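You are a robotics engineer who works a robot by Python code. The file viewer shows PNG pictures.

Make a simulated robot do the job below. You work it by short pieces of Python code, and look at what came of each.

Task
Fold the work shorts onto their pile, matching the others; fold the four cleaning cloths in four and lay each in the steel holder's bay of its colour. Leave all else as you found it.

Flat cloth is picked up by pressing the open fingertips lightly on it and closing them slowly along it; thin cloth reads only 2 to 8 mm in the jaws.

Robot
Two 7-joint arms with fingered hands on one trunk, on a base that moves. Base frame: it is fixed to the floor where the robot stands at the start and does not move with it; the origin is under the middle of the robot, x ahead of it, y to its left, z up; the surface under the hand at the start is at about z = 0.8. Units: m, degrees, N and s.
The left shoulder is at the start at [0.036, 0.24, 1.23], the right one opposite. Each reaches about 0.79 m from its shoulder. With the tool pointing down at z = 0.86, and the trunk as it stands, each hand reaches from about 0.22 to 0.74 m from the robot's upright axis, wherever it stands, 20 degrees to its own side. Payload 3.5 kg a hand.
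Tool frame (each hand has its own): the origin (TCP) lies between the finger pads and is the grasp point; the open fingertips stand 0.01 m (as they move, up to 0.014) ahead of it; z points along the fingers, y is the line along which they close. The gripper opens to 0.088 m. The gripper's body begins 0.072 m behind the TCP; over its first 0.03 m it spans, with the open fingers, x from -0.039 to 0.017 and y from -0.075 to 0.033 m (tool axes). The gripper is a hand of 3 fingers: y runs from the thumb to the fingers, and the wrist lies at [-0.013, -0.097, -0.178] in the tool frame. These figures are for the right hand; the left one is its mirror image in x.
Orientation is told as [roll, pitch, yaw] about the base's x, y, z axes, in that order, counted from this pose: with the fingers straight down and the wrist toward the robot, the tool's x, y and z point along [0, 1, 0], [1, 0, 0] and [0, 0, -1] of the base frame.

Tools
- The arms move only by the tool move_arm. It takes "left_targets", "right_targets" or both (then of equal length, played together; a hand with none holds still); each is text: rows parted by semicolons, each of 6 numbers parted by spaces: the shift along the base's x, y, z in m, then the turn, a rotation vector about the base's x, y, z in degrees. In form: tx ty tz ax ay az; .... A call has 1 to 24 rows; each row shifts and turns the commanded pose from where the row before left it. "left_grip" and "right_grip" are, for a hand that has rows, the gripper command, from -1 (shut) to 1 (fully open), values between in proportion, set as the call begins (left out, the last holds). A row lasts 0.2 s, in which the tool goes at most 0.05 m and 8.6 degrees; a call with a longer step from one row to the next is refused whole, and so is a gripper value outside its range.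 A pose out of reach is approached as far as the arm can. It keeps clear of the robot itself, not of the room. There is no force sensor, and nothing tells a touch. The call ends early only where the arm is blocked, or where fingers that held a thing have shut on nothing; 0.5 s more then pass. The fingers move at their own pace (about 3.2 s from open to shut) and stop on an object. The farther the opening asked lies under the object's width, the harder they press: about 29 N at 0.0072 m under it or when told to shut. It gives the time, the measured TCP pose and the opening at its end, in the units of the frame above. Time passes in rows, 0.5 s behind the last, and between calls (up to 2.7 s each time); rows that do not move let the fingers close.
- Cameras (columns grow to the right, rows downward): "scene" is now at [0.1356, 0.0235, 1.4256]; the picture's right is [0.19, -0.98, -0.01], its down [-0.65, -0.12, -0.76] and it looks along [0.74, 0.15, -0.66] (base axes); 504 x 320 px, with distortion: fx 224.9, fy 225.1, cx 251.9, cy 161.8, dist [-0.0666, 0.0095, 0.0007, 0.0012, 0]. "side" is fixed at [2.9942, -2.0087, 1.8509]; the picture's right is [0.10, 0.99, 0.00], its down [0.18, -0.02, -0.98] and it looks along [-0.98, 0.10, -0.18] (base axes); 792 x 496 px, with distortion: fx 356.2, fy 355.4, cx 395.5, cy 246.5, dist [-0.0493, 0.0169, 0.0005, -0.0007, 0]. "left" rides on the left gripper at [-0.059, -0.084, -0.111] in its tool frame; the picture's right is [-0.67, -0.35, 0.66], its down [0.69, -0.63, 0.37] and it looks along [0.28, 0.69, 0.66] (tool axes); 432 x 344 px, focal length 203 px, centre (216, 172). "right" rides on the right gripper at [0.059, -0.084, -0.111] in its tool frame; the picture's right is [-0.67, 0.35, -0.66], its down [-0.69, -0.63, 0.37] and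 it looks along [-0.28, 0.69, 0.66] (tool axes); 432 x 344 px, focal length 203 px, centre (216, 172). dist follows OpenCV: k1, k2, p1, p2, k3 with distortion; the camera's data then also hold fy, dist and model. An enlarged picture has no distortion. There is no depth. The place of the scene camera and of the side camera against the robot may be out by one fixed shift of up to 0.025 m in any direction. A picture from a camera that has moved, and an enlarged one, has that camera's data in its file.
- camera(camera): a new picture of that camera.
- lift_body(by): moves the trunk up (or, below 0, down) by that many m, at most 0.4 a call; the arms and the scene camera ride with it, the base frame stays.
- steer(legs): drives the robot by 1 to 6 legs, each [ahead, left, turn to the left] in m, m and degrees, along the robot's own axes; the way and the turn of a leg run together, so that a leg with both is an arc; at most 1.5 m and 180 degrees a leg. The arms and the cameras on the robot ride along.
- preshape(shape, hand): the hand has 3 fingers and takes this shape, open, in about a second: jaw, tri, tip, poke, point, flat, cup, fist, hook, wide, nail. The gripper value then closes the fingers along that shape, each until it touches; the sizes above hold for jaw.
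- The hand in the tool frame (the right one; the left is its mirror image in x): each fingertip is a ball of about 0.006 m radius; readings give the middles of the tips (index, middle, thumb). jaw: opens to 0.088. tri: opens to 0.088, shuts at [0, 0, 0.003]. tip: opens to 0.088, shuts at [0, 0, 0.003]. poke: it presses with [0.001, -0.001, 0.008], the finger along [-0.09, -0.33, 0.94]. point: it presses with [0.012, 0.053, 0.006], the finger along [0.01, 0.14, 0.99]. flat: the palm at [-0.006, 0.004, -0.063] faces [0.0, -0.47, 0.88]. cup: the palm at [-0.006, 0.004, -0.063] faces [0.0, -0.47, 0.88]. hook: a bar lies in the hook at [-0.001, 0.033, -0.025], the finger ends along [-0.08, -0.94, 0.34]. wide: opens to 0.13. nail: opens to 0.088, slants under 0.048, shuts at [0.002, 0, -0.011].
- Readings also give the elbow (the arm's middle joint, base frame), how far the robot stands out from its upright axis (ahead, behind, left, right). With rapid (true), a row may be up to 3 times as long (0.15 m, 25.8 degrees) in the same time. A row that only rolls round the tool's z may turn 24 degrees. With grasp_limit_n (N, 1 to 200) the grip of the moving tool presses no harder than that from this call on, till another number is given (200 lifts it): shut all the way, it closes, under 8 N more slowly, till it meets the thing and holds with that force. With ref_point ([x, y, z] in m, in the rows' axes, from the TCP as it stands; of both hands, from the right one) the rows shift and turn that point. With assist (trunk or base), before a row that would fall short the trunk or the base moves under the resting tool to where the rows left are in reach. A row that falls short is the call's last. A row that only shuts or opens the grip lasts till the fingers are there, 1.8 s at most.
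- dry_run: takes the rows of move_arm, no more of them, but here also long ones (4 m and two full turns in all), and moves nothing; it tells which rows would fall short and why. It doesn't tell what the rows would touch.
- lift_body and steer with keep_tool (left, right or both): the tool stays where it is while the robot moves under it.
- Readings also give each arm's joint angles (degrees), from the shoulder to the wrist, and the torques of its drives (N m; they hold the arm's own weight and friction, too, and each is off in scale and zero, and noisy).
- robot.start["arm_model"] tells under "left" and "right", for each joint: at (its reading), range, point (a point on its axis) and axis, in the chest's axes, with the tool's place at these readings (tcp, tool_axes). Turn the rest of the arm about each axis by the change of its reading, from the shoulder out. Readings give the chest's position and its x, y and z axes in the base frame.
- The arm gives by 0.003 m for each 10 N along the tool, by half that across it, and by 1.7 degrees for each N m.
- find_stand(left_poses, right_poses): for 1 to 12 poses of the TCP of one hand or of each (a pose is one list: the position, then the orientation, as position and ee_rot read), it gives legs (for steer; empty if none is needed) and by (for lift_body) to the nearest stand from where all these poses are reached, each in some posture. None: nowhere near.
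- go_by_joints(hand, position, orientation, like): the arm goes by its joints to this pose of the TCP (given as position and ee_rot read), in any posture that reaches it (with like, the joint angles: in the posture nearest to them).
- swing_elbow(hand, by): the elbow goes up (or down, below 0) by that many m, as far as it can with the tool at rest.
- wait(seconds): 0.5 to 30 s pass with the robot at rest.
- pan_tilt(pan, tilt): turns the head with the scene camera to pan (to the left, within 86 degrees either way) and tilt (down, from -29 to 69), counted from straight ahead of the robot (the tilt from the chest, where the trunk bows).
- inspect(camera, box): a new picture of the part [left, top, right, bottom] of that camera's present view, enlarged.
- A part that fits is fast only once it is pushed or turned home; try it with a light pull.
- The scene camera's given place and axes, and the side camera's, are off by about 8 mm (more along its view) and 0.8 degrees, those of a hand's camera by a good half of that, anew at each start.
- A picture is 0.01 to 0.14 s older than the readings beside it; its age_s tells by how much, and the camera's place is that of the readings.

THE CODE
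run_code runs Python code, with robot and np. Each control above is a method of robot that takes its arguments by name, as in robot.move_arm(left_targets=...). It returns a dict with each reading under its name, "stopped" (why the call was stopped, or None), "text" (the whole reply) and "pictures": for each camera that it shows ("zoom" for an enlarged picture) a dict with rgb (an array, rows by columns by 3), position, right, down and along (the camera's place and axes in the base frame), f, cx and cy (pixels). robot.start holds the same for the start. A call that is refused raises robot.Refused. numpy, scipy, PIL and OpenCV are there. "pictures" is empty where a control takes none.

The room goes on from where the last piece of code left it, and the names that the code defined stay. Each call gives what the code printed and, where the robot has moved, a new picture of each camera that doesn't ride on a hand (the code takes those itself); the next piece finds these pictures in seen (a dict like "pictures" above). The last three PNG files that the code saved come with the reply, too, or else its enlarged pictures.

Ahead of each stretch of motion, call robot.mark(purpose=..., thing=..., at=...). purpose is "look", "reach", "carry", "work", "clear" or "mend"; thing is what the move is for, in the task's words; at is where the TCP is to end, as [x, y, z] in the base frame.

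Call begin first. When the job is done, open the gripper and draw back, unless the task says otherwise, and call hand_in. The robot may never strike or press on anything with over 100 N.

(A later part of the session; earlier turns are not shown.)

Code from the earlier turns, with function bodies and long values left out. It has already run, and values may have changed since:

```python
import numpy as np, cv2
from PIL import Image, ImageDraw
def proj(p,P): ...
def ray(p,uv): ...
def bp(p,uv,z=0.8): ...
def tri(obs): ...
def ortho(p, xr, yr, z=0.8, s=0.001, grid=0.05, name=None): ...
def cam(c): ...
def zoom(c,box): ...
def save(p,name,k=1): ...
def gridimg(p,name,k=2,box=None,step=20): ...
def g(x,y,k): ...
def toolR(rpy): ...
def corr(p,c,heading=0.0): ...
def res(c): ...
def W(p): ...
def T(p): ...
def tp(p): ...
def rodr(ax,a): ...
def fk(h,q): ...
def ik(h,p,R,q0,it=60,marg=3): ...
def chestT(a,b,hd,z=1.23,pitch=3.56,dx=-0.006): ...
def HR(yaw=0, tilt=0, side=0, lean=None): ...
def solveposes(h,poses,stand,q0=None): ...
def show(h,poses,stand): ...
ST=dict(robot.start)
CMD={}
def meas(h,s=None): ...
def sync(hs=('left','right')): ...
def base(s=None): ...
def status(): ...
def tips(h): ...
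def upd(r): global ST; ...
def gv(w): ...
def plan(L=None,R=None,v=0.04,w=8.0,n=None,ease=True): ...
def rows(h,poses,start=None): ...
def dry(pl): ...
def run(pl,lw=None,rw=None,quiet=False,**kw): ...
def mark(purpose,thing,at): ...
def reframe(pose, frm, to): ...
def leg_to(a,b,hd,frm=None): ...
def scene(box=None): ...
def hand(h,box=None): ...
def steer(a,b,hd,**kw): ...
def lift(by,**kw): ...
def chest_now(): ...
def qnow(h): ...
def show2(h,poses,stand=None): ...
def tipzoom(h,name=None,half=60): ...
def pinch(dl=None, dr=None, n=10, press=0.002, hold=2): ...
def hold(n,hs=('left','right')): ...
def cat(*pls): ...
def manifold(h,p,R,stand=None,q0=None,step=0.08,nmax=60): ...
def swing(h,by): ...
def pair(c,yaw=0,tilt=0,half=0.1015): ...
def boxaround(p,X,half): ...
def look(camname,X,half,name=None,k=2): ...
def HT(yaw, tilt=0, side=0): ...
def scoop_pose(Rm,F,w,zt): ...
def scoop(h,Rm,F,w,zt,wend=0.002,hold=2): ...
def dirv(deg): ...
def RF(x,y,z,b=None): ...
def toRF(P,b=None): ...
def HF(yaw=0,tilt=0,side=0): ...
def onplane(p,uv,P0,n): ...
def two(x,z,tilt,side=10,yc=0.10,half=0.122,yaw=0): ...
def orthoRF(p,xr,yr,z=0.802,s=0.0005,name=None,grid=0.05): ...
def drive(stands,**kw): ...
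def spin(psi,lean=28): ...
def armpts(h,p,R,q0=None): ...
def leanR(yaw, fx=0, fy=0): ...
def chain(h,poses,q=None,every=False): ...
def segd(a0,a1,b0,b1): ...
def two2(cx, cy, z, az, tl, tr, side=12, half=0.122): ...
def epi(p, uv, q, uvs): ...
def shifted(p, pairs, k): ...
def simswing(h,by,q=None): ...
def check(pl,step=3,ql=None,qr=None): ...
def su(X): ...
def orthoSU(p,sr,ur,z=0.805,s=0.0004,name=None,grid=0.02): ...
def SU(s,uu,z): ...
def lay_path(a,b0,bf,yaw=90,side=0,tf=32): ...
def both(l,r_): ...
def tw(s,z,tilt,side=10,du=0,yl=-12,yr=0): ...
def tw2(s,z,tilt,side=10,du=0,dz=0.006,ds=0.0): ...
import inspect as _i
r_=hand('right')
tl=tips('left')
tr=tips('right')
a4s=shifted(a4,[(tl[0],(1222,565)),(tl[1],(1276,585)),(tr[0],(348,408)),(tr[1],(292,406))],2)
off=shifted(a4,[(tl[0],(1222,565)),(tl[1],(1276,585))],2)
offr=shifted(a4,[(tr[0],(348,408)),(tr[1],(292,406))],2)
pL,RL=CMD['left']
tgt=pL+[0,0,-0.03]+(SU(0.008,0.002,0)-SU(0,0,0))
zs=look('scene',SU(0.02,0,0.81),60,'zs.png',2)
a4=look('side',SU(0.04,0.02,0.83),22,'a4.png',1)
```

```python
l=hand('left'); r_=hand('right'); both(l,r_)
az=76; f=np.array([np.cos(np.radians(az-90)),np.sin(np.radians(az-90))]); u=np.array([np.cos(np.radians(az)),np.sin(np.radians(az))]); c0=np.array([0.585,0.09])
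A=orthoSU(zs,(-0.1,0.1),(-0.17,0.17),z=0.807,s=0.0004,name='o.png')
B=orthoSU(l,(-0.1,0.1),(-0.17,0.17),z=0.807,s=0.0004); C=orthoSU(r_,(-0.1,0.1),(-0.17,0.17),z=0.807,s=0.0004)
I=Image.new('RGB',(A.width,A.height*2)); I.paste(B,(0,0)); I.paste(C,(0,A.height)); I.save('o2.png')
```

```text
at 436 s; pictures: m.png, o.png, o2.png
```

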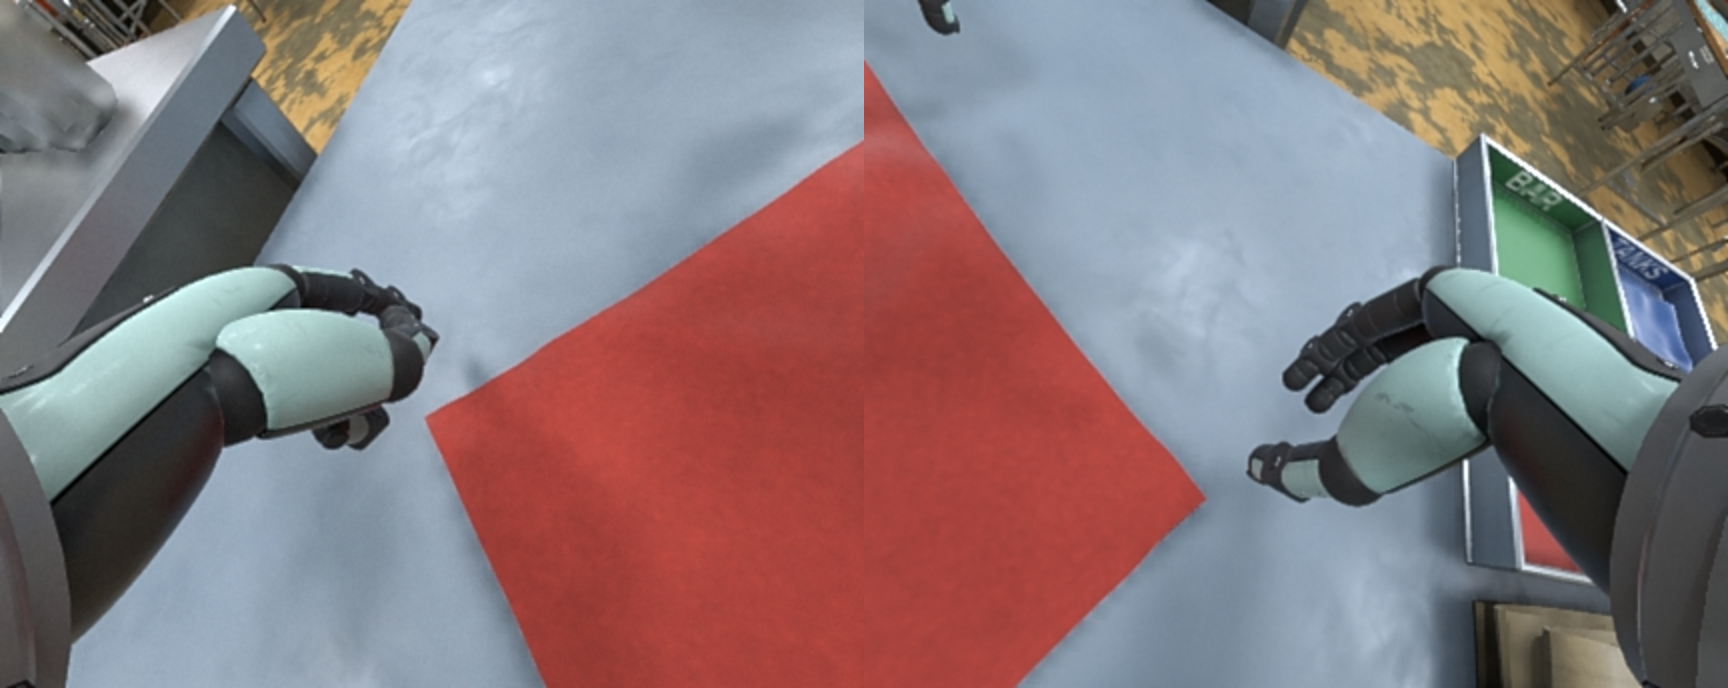

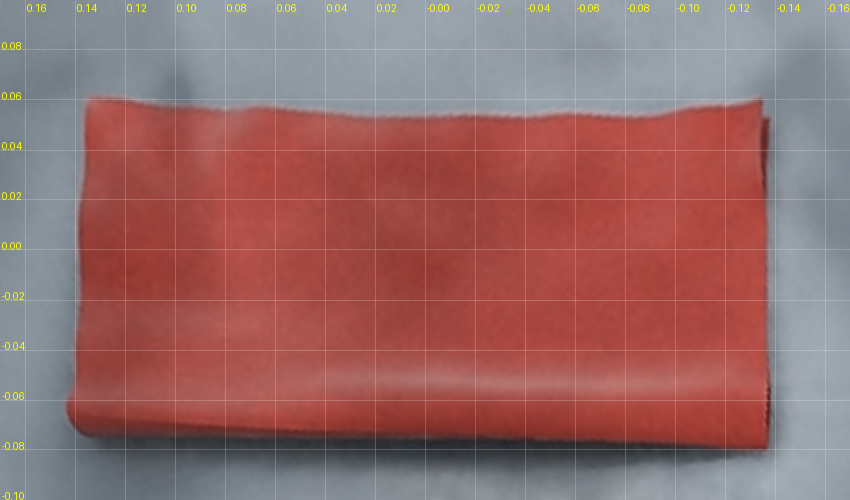

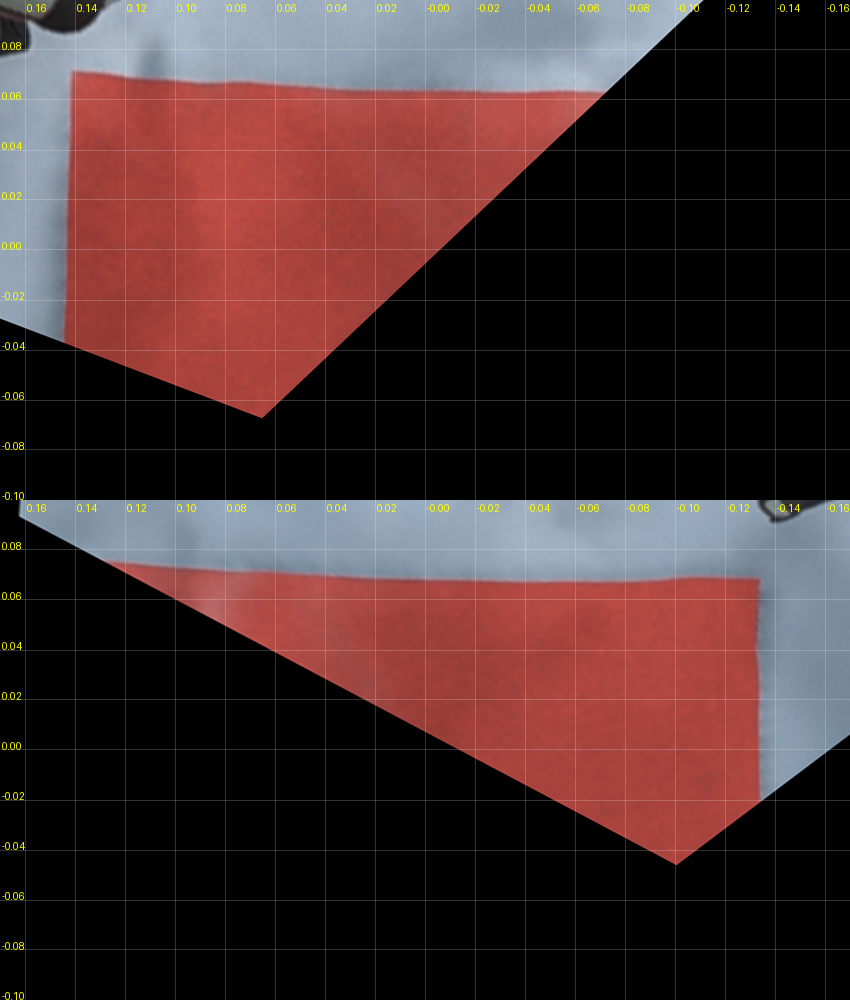

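```python
c,Rc=chest_now()
Rr=HF(76,0,0)
Rw=[(SU(0.045,-0.09,0.90),HF(25,-6,6)),(SU(0.008,-0.005,0.875),HF(68,0,0)),(SU(-0.001,0.005,0.84),Rr)]
pL,RL=CMD['left']
Lw=[(RF(0.645,0.24,0.90),HF(-12,-4,-10)),(RF(0.59,0.31,0.97),HF(-8,8,-8)),(RF(0.57,0.33,0.99),HF(-5,10,-5))]
pl=plan(L=Lw,R=Rw)
ql,qr=check(pl,3)
print(len(pl['left'])); print(dry(pl))
print(robot.find_stand.__doc__ if hasattr(robot.find_stand,'__doc__') else '')
```

```text
0 d 0.253 arms 0.28 L 0.000 [ 73.  48. -64.  62.  99. -61.  36.] [0.34 0.38 1.08] R 0.000 [ 74.  26. -49.  65.  76. -86.  71.] [ 0.36 -0.28  1.05]
3 d 0.251 arms 0.26 L 0.000 [ 73.  59. -62.  77.  96. -60.  41.] [0.31 0.43 1.11] R 0.000 [ 74.  26. -49.  75.  78. -84.  55.] [ 0.36 -0.28  1.04]
6 d 0.237 arms 0.25 L 0.000 [ 69.  71. -60.  90.  90. -55.  47.] [0.27 0.47 1.13] R 0.000 [ 75.  20. -49.  67.  83. -76.  26.] [ 0.36 -0.25  1.04]
9 d 0.259 arms 0.27 L 0.000 [ 65.  86. -57. 105.  82. -50.  56.] [0.21 0.51 1.16] R 0.000 [ 76.  11. -47.  53.  91. -72.  -9.] [ 0.36 -0.2   1.03]
10 d 0.279 arms 0.29 L 0.000 [ 65.  89. -56. 109.  80. -51.  59.] [0.2  0.51 1.17] R 0.000 [ 75.   8. -46.  47.  92. -71. -17.] [ 0.35 -0.19  1.03]
11
11 rows; dry: every row is in reach
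left fingertips at the last pose, as now bent (base frame): [[0.947, 0.366, 1.001], [0.915, 0.429, 1.03], [0.925, 0.385, 1.019]]
right fingertips at the last pose, as now bent (base frame): [[0.792, 0.235, 0.838], [0.8, 0.224, 0.838], [0.763, 0.208, 0.838]]
{'stopped': None, 'text': 'every row is in reach\nleft fingertips at the last pose, as now bent (base frame): [[0.947, 0.366, 1.001], [0.915, 0.429, 1.03], [0.925, 0.385, 1.019]]\nright fingertips at the last pose, as now bent (base frame): [[0.792, 0.235, 0.838], [0.8, 0.224, 0.838], [0.763, 0.208, 0.838]]', 'every row is in reach': '', 'left fingertips at the last pose, as now bent (base frame)': [[0.947, 0.366, 1.001], [0.915, 0.429, 1.03], [0.925, 0.385, 1.019]], 'right fingertips at the last pose, as now bent (base frame)': [[0.792, 0.235, 0.838], [0.8, 0.224, 0.838], [0.763, 0.208, 0.838]], 'pictures': {}}
None
at 436 s; pictures: scene, side
```

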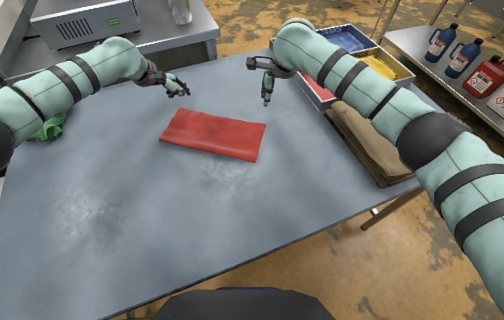

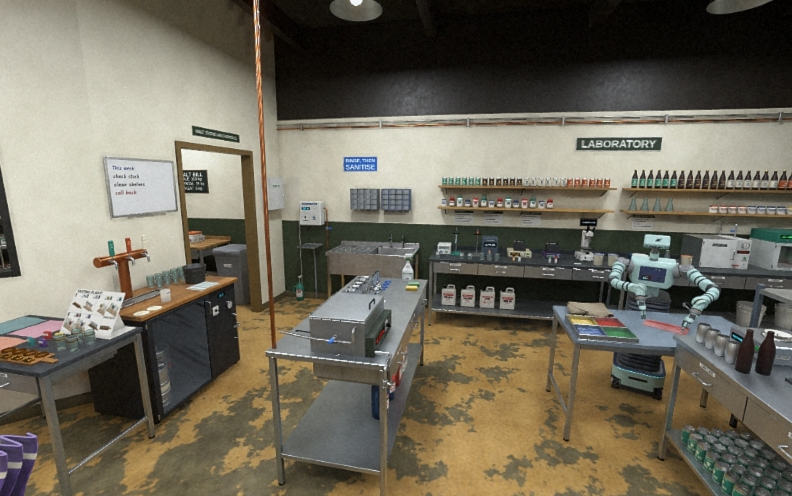

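```python
G=SU(-0.001,0.005,0.8105)
mark('reach','red cleaning cloth (middle of the strip, second fold)',G)
pl=plan(L=Lw+[Lw[-1]],R=Rw+[(G,Rr)],v=[0.04,0.04,0.03,0.012])
run(pl,rw=0.066)
zs=look('scene',SU(0.0,0,0.81),55,'zs.png',2)
l=hand('left'); r_=hand('right'); both(l,r_)
print([su(x) for x in tips('right')])
```

```text
t 440.0 base [  0.099   0.571 -21.6  ] chest z 1.1383 stopped None
  left [0.7511 0.6669 0.9897] off [ 0.7 -0.8 -0.3] 0.4deg w 0.0806 elbow [0.471 0.975 1.175] q [66.2, 89.1, -57.7, 108.8, 80.6, -50.8, 59.7]
  right [0.6773 0.4436 0.8118] off [-0.8 -0.2  1.3] 0.1deg w 0.0672 elbow [0.353 0.273 1.017] q [73.1, 6.4, -45.9, 44.5, 91.2, -68.7, -20.9]
[array([-0.007,  0.042,  0.808]), array([0.008, 0.043, 0.809]), array([-0.001, -0.035,  0.809])]
at 440 s; pictures: scene, side, zs.png, m.png
```

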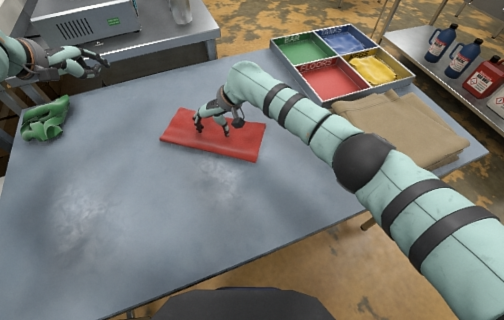

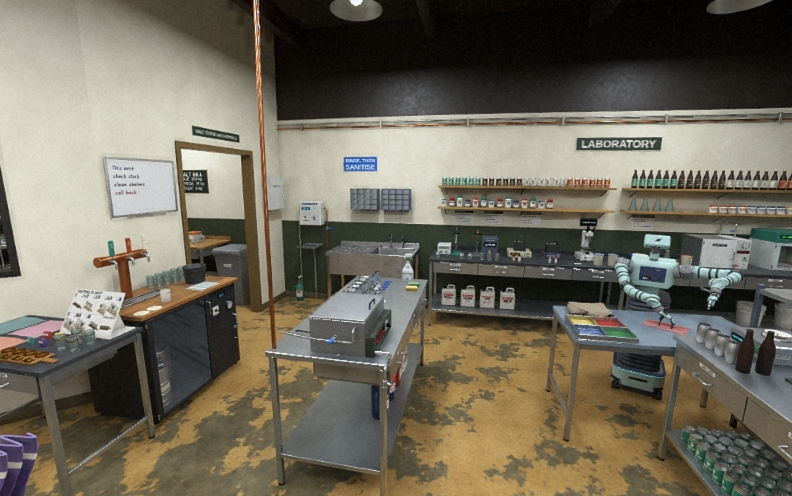

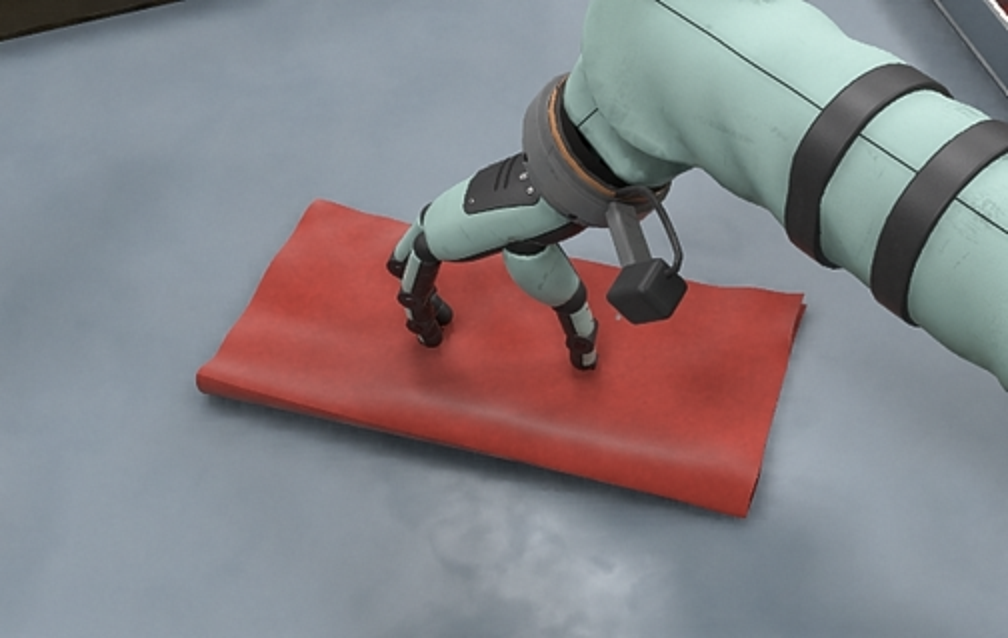

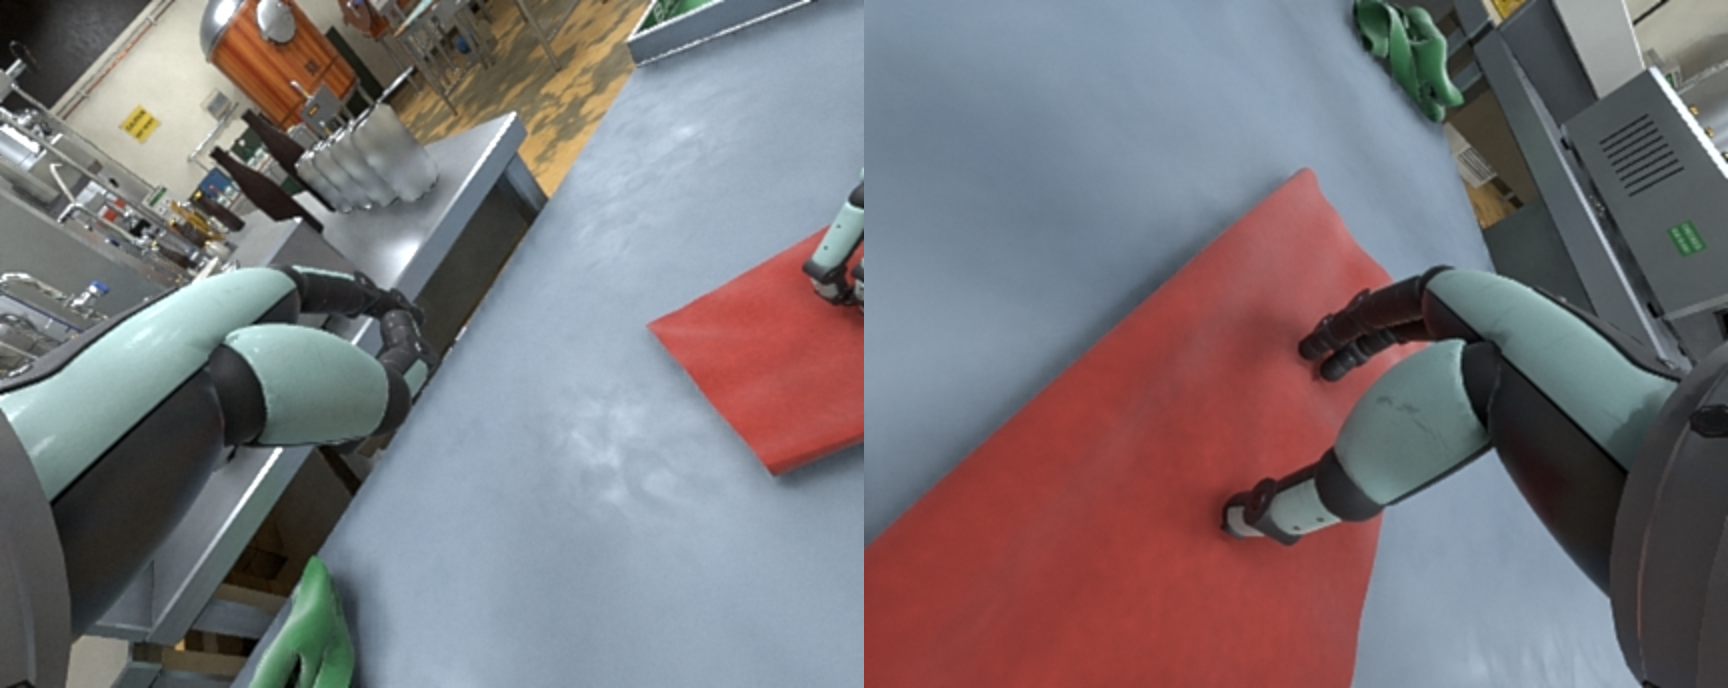

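```python
mark('work','red cleaning cloth (second fold)',G)
pinch(dr=[0,0,0],n=12,press=0.001)
zs=look('scene',SU(0.0,0,0.81),50,'zs.png',2)
a4=look('side',SU(0.0,0.0,0.83),18,'a4.png',1)
print(ST['right_fingertips'])
```

```text
t 446.4 base [  0.099   0.571 -21.6  ] chest z 1.1383 stopped None
  left [0.7508 0.667  0.9898] off [ 0.4 -0.7 -0.2] 0.3deg w 0.0806 elbow [0.472 0.974 1.175] q [66.2, 89.0, -57.7, 108.7, 80.6, -50.8, 59.7]
  right [0.6772 0.4441 0.812 ] off [-0.9  0.3  2.5] 0.2deg w 0.0 elbow [0.354 0.274 1.017] q [73.3, 6.2, -45.9, 44.0, 91.3, -68.7, -21.1]
[[0.0061, 0.0001, 0.0021], [-0.0096, -0.0007, 0.0036], [-0.0004, -0.0127, 0.0037]]
at 446 s; pictures: scene, side, zs.png, a4.png
```

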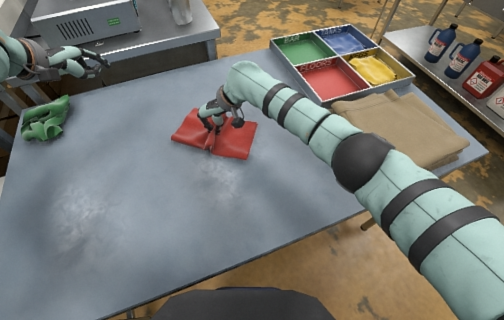

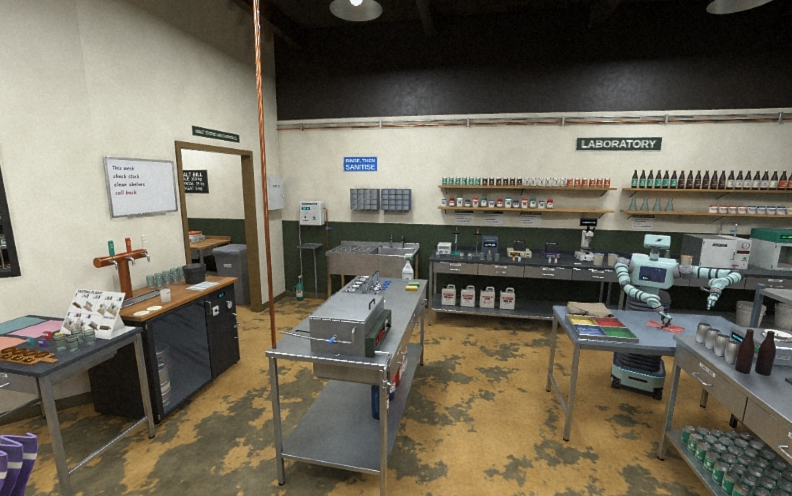

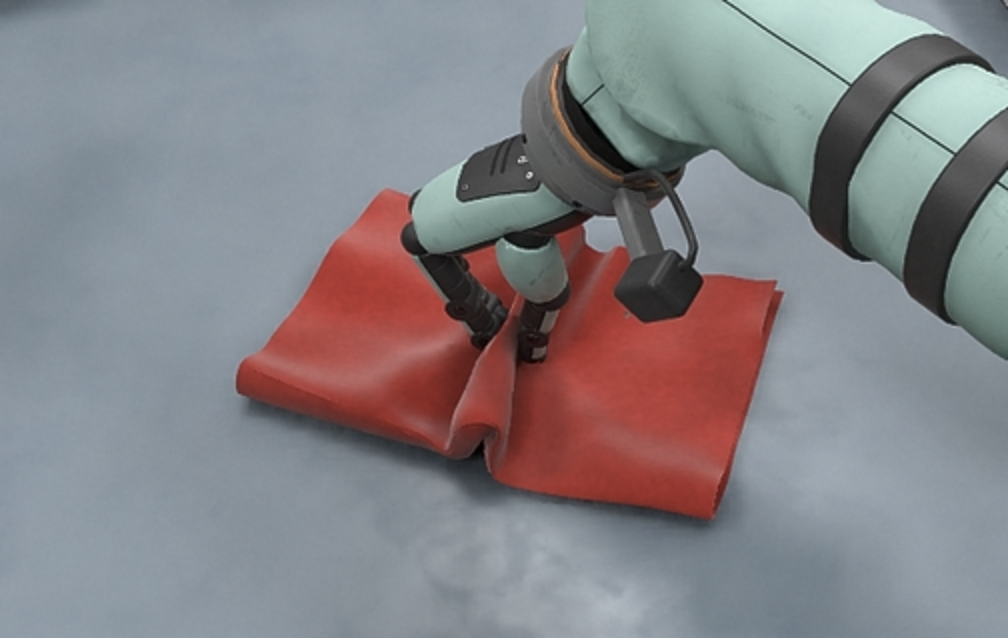

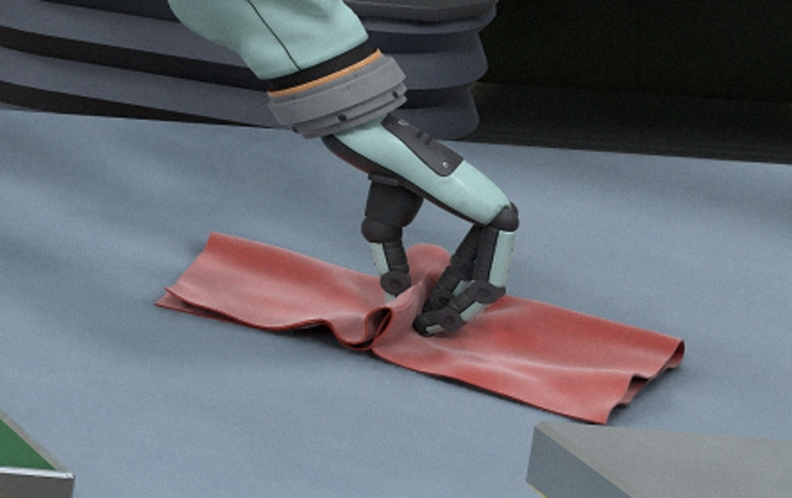

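```python
S1=(0.095,0.22,22)
q=toRF([0.746,0.225,1.03],S1); print(q)
p0,R0=CMD['right']
Rw=[(p0+[0,0,0.04],R0),(p0+[0,0,0.135],HF(75,6,0)),(RF(0.59,0.0,1.01),HF(72,13,0)),(RF(*q),HF(68,16,0))]
c,Rc=chest_now()
pl=plan(R=Rw,v=[0.012,0.025,0.03,0.035])
print(dry(pl)['text'][:80])
mark('carry','red cleaning cloth',Rw[-1][0])
run(pl)
pR=meas('right')[0]
zs=look('scene',pR-[0,0,0.05],50,'zs.png',2)
a4=look('side',pR-[0,0,0.04],18,'a4.png',1)
```

```text
[ 0.6055 -0.2392  1.03  ]
19 rows; dry: every row is in reach
right fingertips at the last pose, as now bent (base frame): [[0.582, -0.047, 1.028], [0.59, -0.061, 1.028], [0.575, -0.058, 1.024]]
every row is in reach
right fingertips at the last pose, as now bent (base frame
t 450.8 base [  0.099   0.571 -21.6  ] chest z 1.1376 stopped None
  left [0.7509 0.6663 0.9898] off [ 0.5 -1.4 -0.2] 0.3deg w 0.0806 elbow [0.471 0.975 1.175] q [66.3, 89.2, -57.7, 108.8, 80.7, -50.7, 59.6]
  right [0.5728 0.124  1.0315] off [-1.  -1.5  1.5] 0.3deg w 0.0 elbow [0.218 0.061 1.071] q [62.5, 54.2, -20.2, 73.3, 130.2, -93.6, -18.7]
at 452 s; pictures: scene, side, zs.png, a4.png
```

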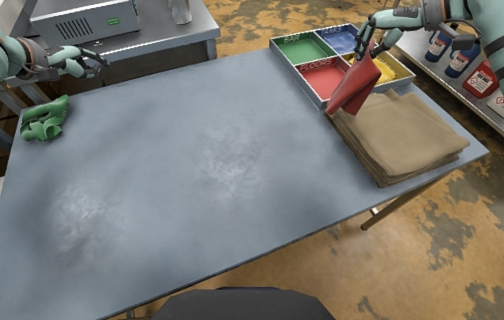

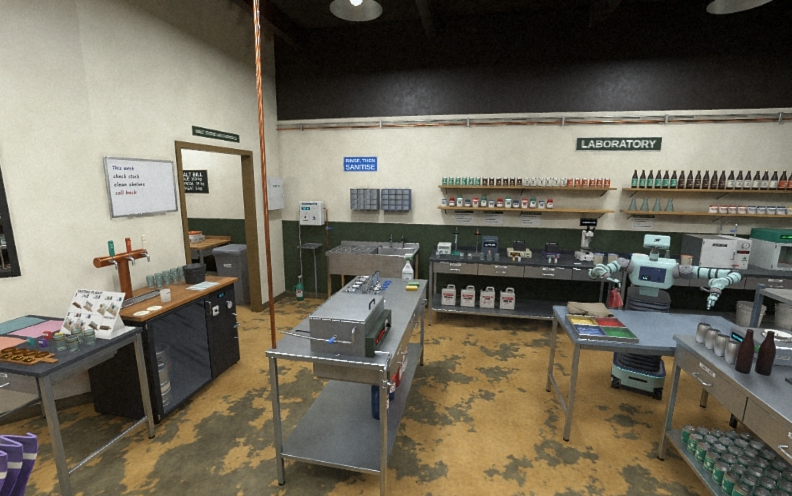

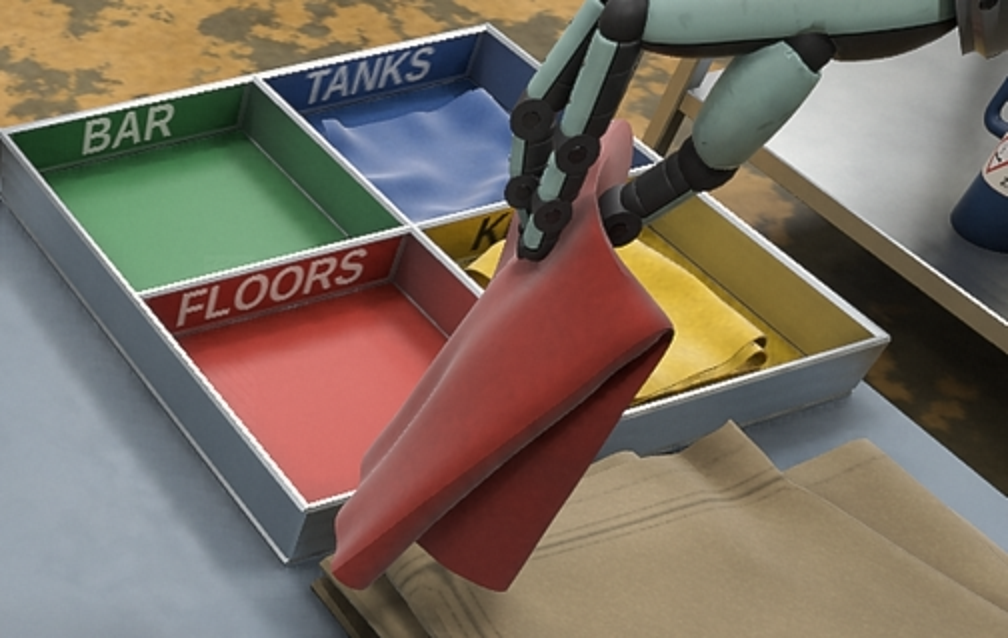

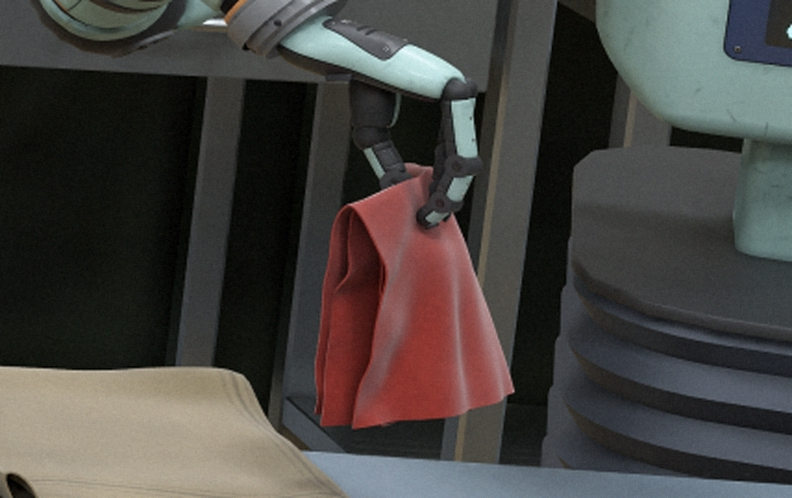

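```python
mark('carry','red cleaning cloth',[0.746,0.225,1.03])
drive([S1])
pR=meas('right')[0]
zs=look('scene',[0.76,0.08,0.88],75,'zs.png',2)
r_=hand('right'); save(r_,'r.png',2)
c,Rc=chest_now()
pl=plan(R=lay_path(0.744,0.19,-0.012,90,-8,28),v=[0.035,0.022,0.02,0.018,0.015])
check(pl,3); print(dry(pl)['text'][:60])
```

```text
t 454.6 base [ 0.098  0.225 22.5  ] chest z 1.1376 stopped None
  left [0.4968 0.7463 0.9902] off [0. 0. 0.] 0.0deg w 0.0806 elbow [0.081 0.773 1.175] q [66.3, 89.2, -57.7, 108.8, 80.7, -50.7, 59.6]
  right [0.7472 0.2339 1.031 ] off [0. 0. 0.] 0.0deg w 0.0 elbow [ 0.537 -0.058  1.071] q [62.4, 54.3, -20.2, 73.6, 130.1, -93.4, -18.6]
0 d 0.579 arms 0.61 L 0.000 [ 66.  89. -58. 108.  81. -50.  59.] [0.2  0.51 1.17] R 0.000 [ 59.  54. -19.  75. 129. -92. -21.] [ 0.29 -0.44  1.06]
3 d 0.630 arms 0.66 L 0.000 [ 66.  89. -58. 108.  81. -50.  59.] [0.2  0.51 1.17] R 0.000 [ 43.  55. -10.  77. 130. -87. -36.] [ 0.24 -0.46  1.01]
6 d 0.680 arms 0.71 L 0.000 [ 66.  89. -58. 108.  81. -50.  59.] [0.2  0.51 1.17] R 0.000 [ 35.  55.  -4.  74. 133. -88. -46.] [ 0.21 -0.47  0.99]
9 d 0.732 arms 0.76 L 0.000 [ 66.  89. -58. 108.  81. -50.  59.] [0.2  0.51 1.17] R 0.000 [ 30.  55.   0.  68. 138. -92. -55.] [ 0.19 -0.47  0.98]
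12 d 0.778 arms 0.81 L 0.000 [ 66.  89. -58. 108.  81. -50.  59.] [0.2  0.51 1.17] R 0.000 [ 28.  55.   4.  59. 144. -99. -62.] [ 0.18 -0.48  0.98]
15 d 0.811 arms 0.85 L 0.000 [ 66.  89. -58. 108.  81. -50.  59.] [0.2  0.51 1.17] R 0.000 [  29.   55.    4.   50.  148. -105.  -67.] [ 0.19 -0.48  0.98]
16 rows; dry: every row is in reach
right fingertips at the last pose, as now bent (base frame): [[0.701, -0.23, 0.838], [0.716, -0.234, 0.84], [0.703, -0.242, 0.833]]
every row is in reach
right fingertips at the last pose, as
at 456 s; pictures: scene, side, zs.png, r.png
```

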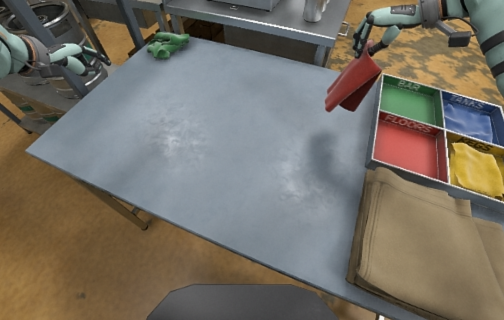

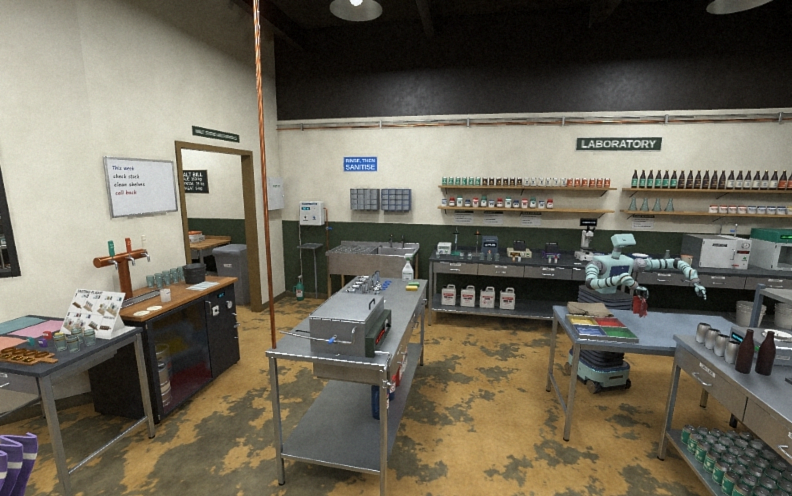

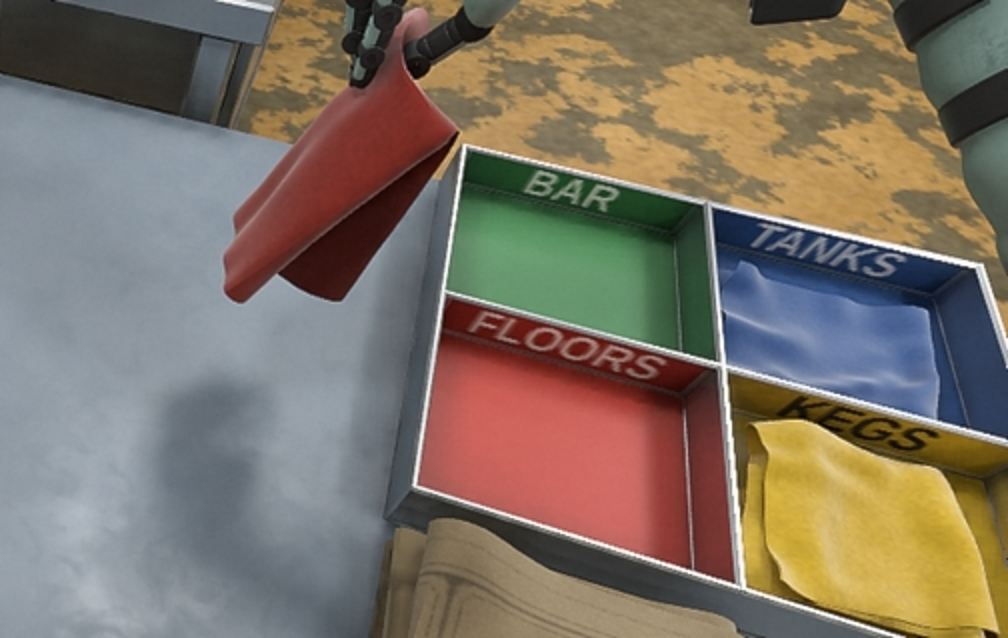

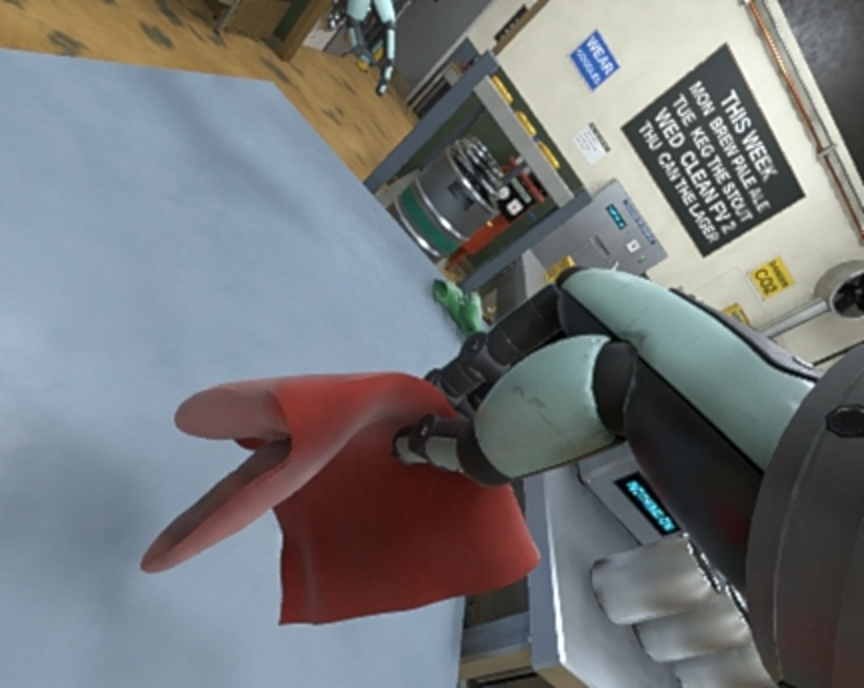

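```python
lp=lay_path(0.743,0.19,-0.015,90,-8,28)
mark('carry','red cleaning cloth',[0.743,-0.02,0.829])
pl=plan(R=lp,v=[0.035,0.022,0.02,0.018,0.015])
N=len(pl['right']); k=10
run({'right':pl['right'][:k]})
el=T(ST['right_elbow'])
if el[2]>0.962:
    run({'right':pl['right'][k:]})
zs=look('scene',[0.74,0.04,0.84],50,'zs.png',2)
r_=hand('right'); save(r_,'r.png',2)
a4=look('side',[0.7,0.0,0.86],22,'a4.png',1)
```

```text
t 459.4 base [ 0.098  0.225 22.5  ] chest z 1.1376 stopped None
  left [0.4969 0.7467 0.99  ] off [ 0.1  0.3 -0.2] 0.0deg w 0.0806 elbow [0.081 0.773 1.175] q [66.3, 89.1, -57.7, 108.6, 80.8, -50.7, 59.5]
  right [0.7421 0.0763 0.8856] off [-0.9  1.6 -0.1] 0.2deg w 0.0 elbow [ 0.453 -0.14   0.986] q [30.1, 55.3, -0.1, 70.7, 137.2, -91.4, -52.4]
t 461.3 base [ 0.098  0.225 22.5  ] chest z 1.1376 stopped None
  left [0.4969 0.7465 0.9901] off [ 0.2  0.2 -0.1] 0.0deg w 0.0806 elbow [0.081 0.773 1.175] q [66.3, 89.1, -57.7, 108.6, 80.8, -50.7, 59.5]
  right [ 0.7421 -0.0138  0.8414] off [-0.9  1.2 -0.6] 0.3deg w 0.0 elbow [ 0.448 -0.145  0.984] q [28.4, 55.1, 5.5, 50.8, 147.8, -105.6, -66.5]
at 461 s; pictures: scene, side, zs.png, r.png, a4.png
```

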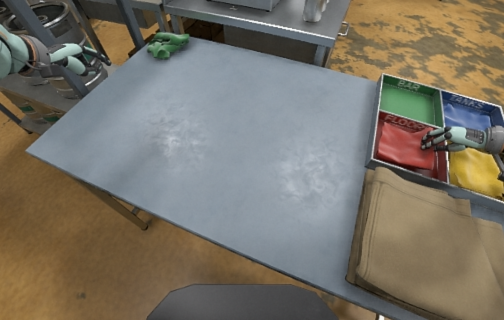

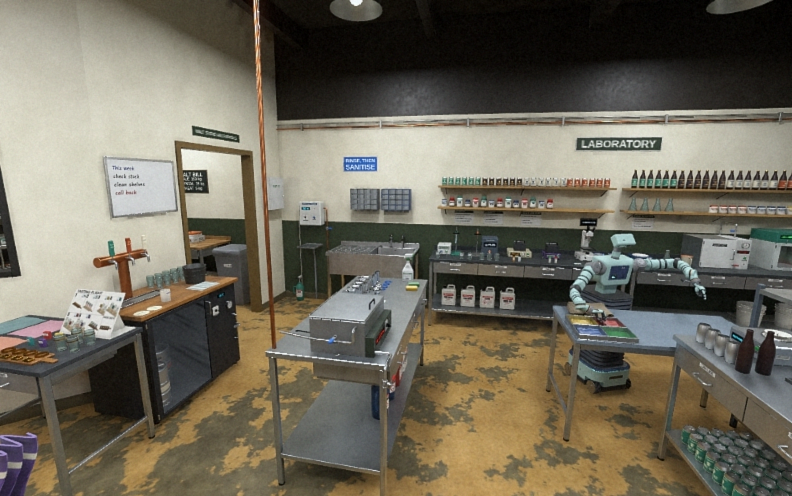

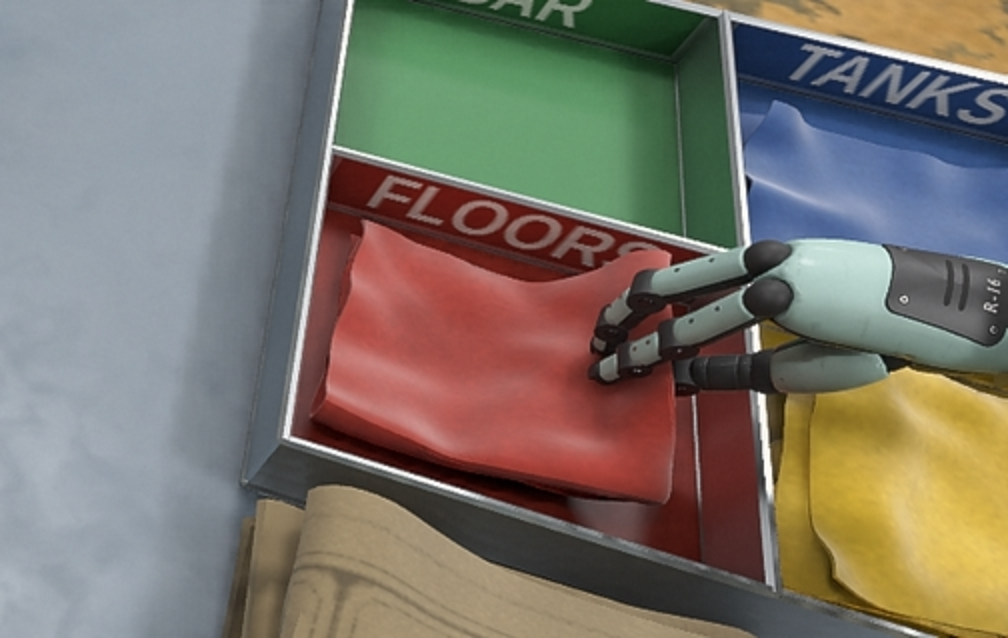

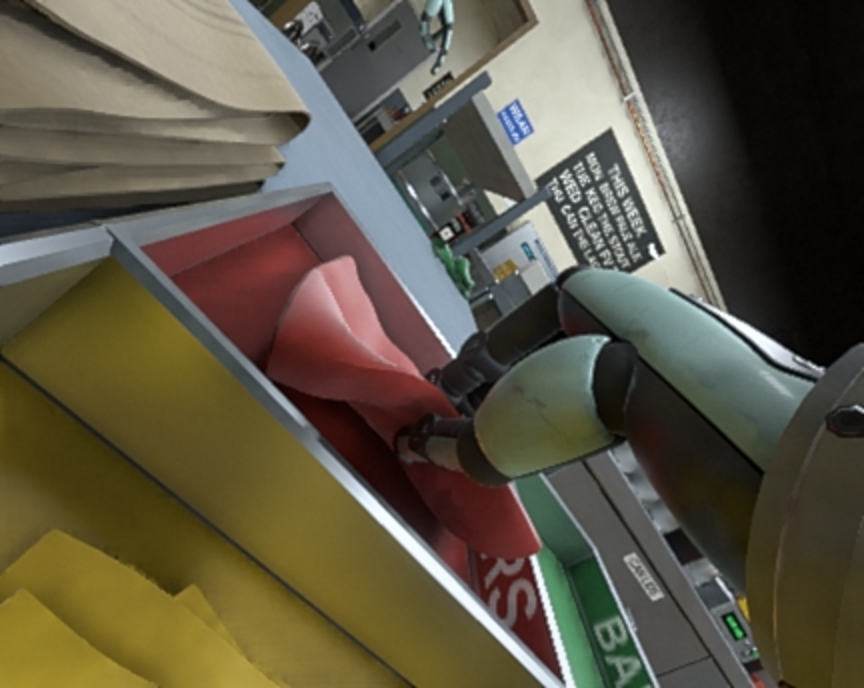

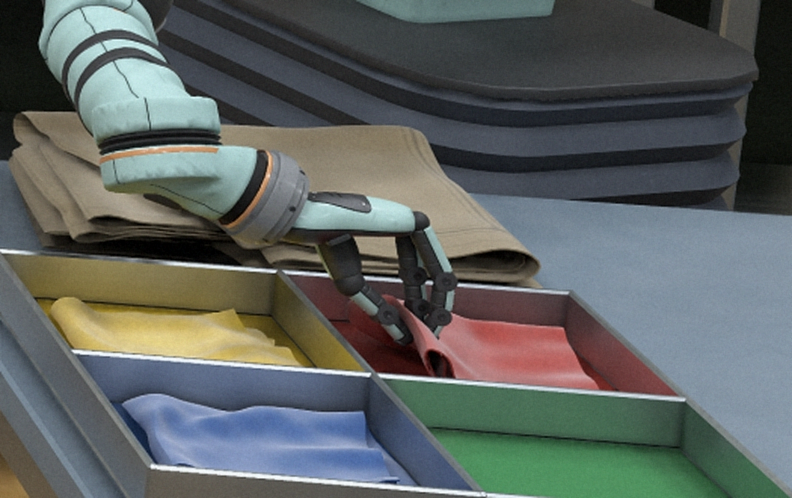

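```python
a_=0.743
run(plan(R=[(np.array([a_,-0.020,0.829]),HT(90,30,-8))],v=0.008),quiet=True)
mark('clear','red cleaning cloth',[a_,-0.03,0.895])
pl=cat(hold(4,('right',)),plan(R=[(np.array([a_,-0.031,0.85]),HT(90,24,-8)),(np.array([a_,-0.033,0.895]),HT(90,20,-6))],v=[0.01,0.02]))
run(pl,rw=0.026)
zs=look('scene',[0.74,0.04,0.84],50,'zs.png',2)
r_=hand('right'); save(r_,'r.png',2)
a4=look('side',[0.7,0.0,0.86],22,'a4.png',1)
```

```text
t 465.5 base [ 0.098  0.225 22.5  ] chest z 1.138 stopped None
  left [0.4969 0.7465 0.99  ] off [ 0.2  0.2 -0.2] 0.0deg w 0.0806 elbow [0.081 0.773 1.175] q [66.2, 89.0, -57.7, 108.6, 80.7, -50.7, 59.5]
  right [ 0.7422 -0.0313  0.8945] off [-0.8  1.7 -0.5] 0.1deg w 0.0273 elbow [ 0.449 -0.165  1.012] q [28.5, 61.3, 6.7, 59.1, 144.8, -108.2, -53.2]
at 465 s; pictures: scene, side, zs.png, r.png, a4.png
```

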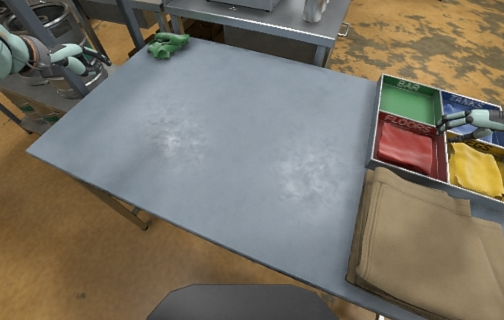

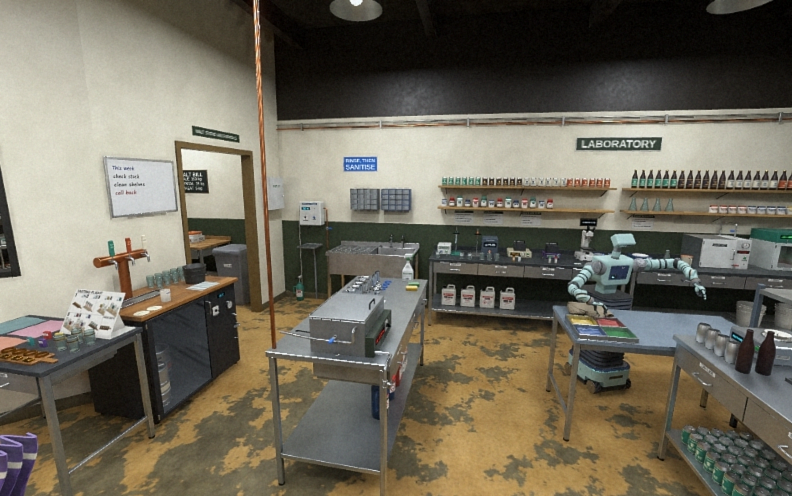

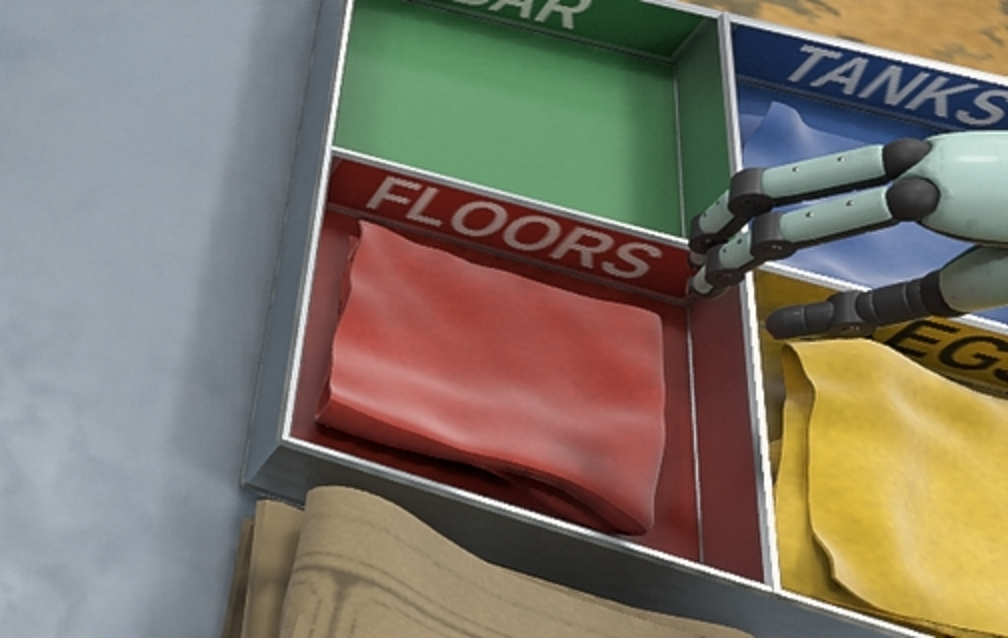

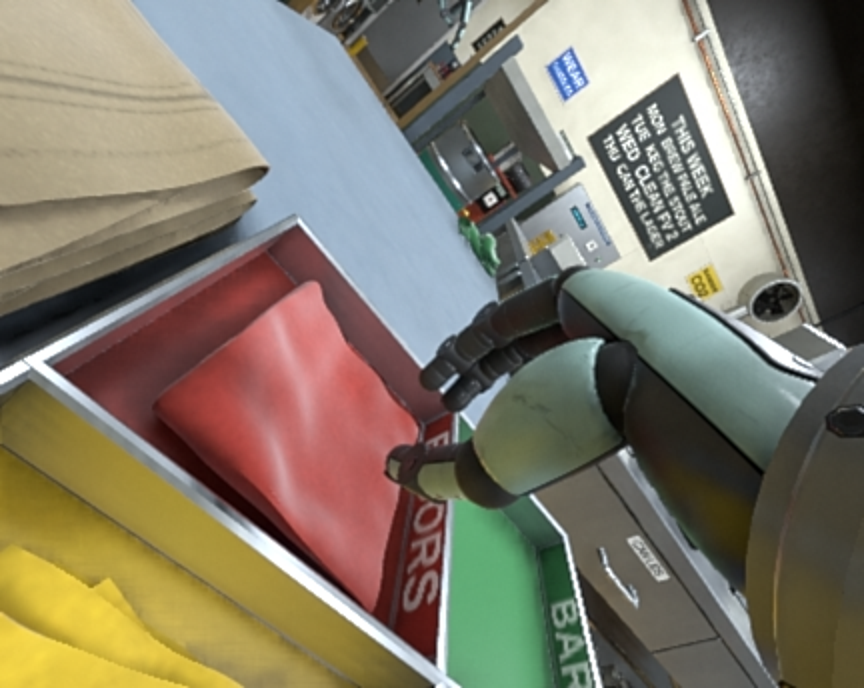

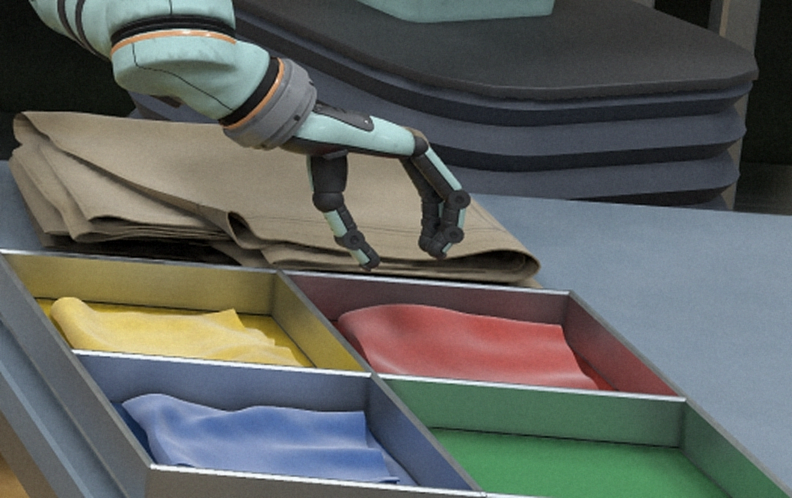

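```python
GC=np.array([0.92,0.92,0.82])
g1=look('scene',GC,18,'g1.png',2)
g2=look('side',GC,14,'g2.png',1)
lp_=hand('left'); print(proj(lp_,GC)); save(lp_,'l.png',2)
```

```text
[208.5381 135.7555]
at 465 s; pictures: g1.png, g2.png, l.png
```

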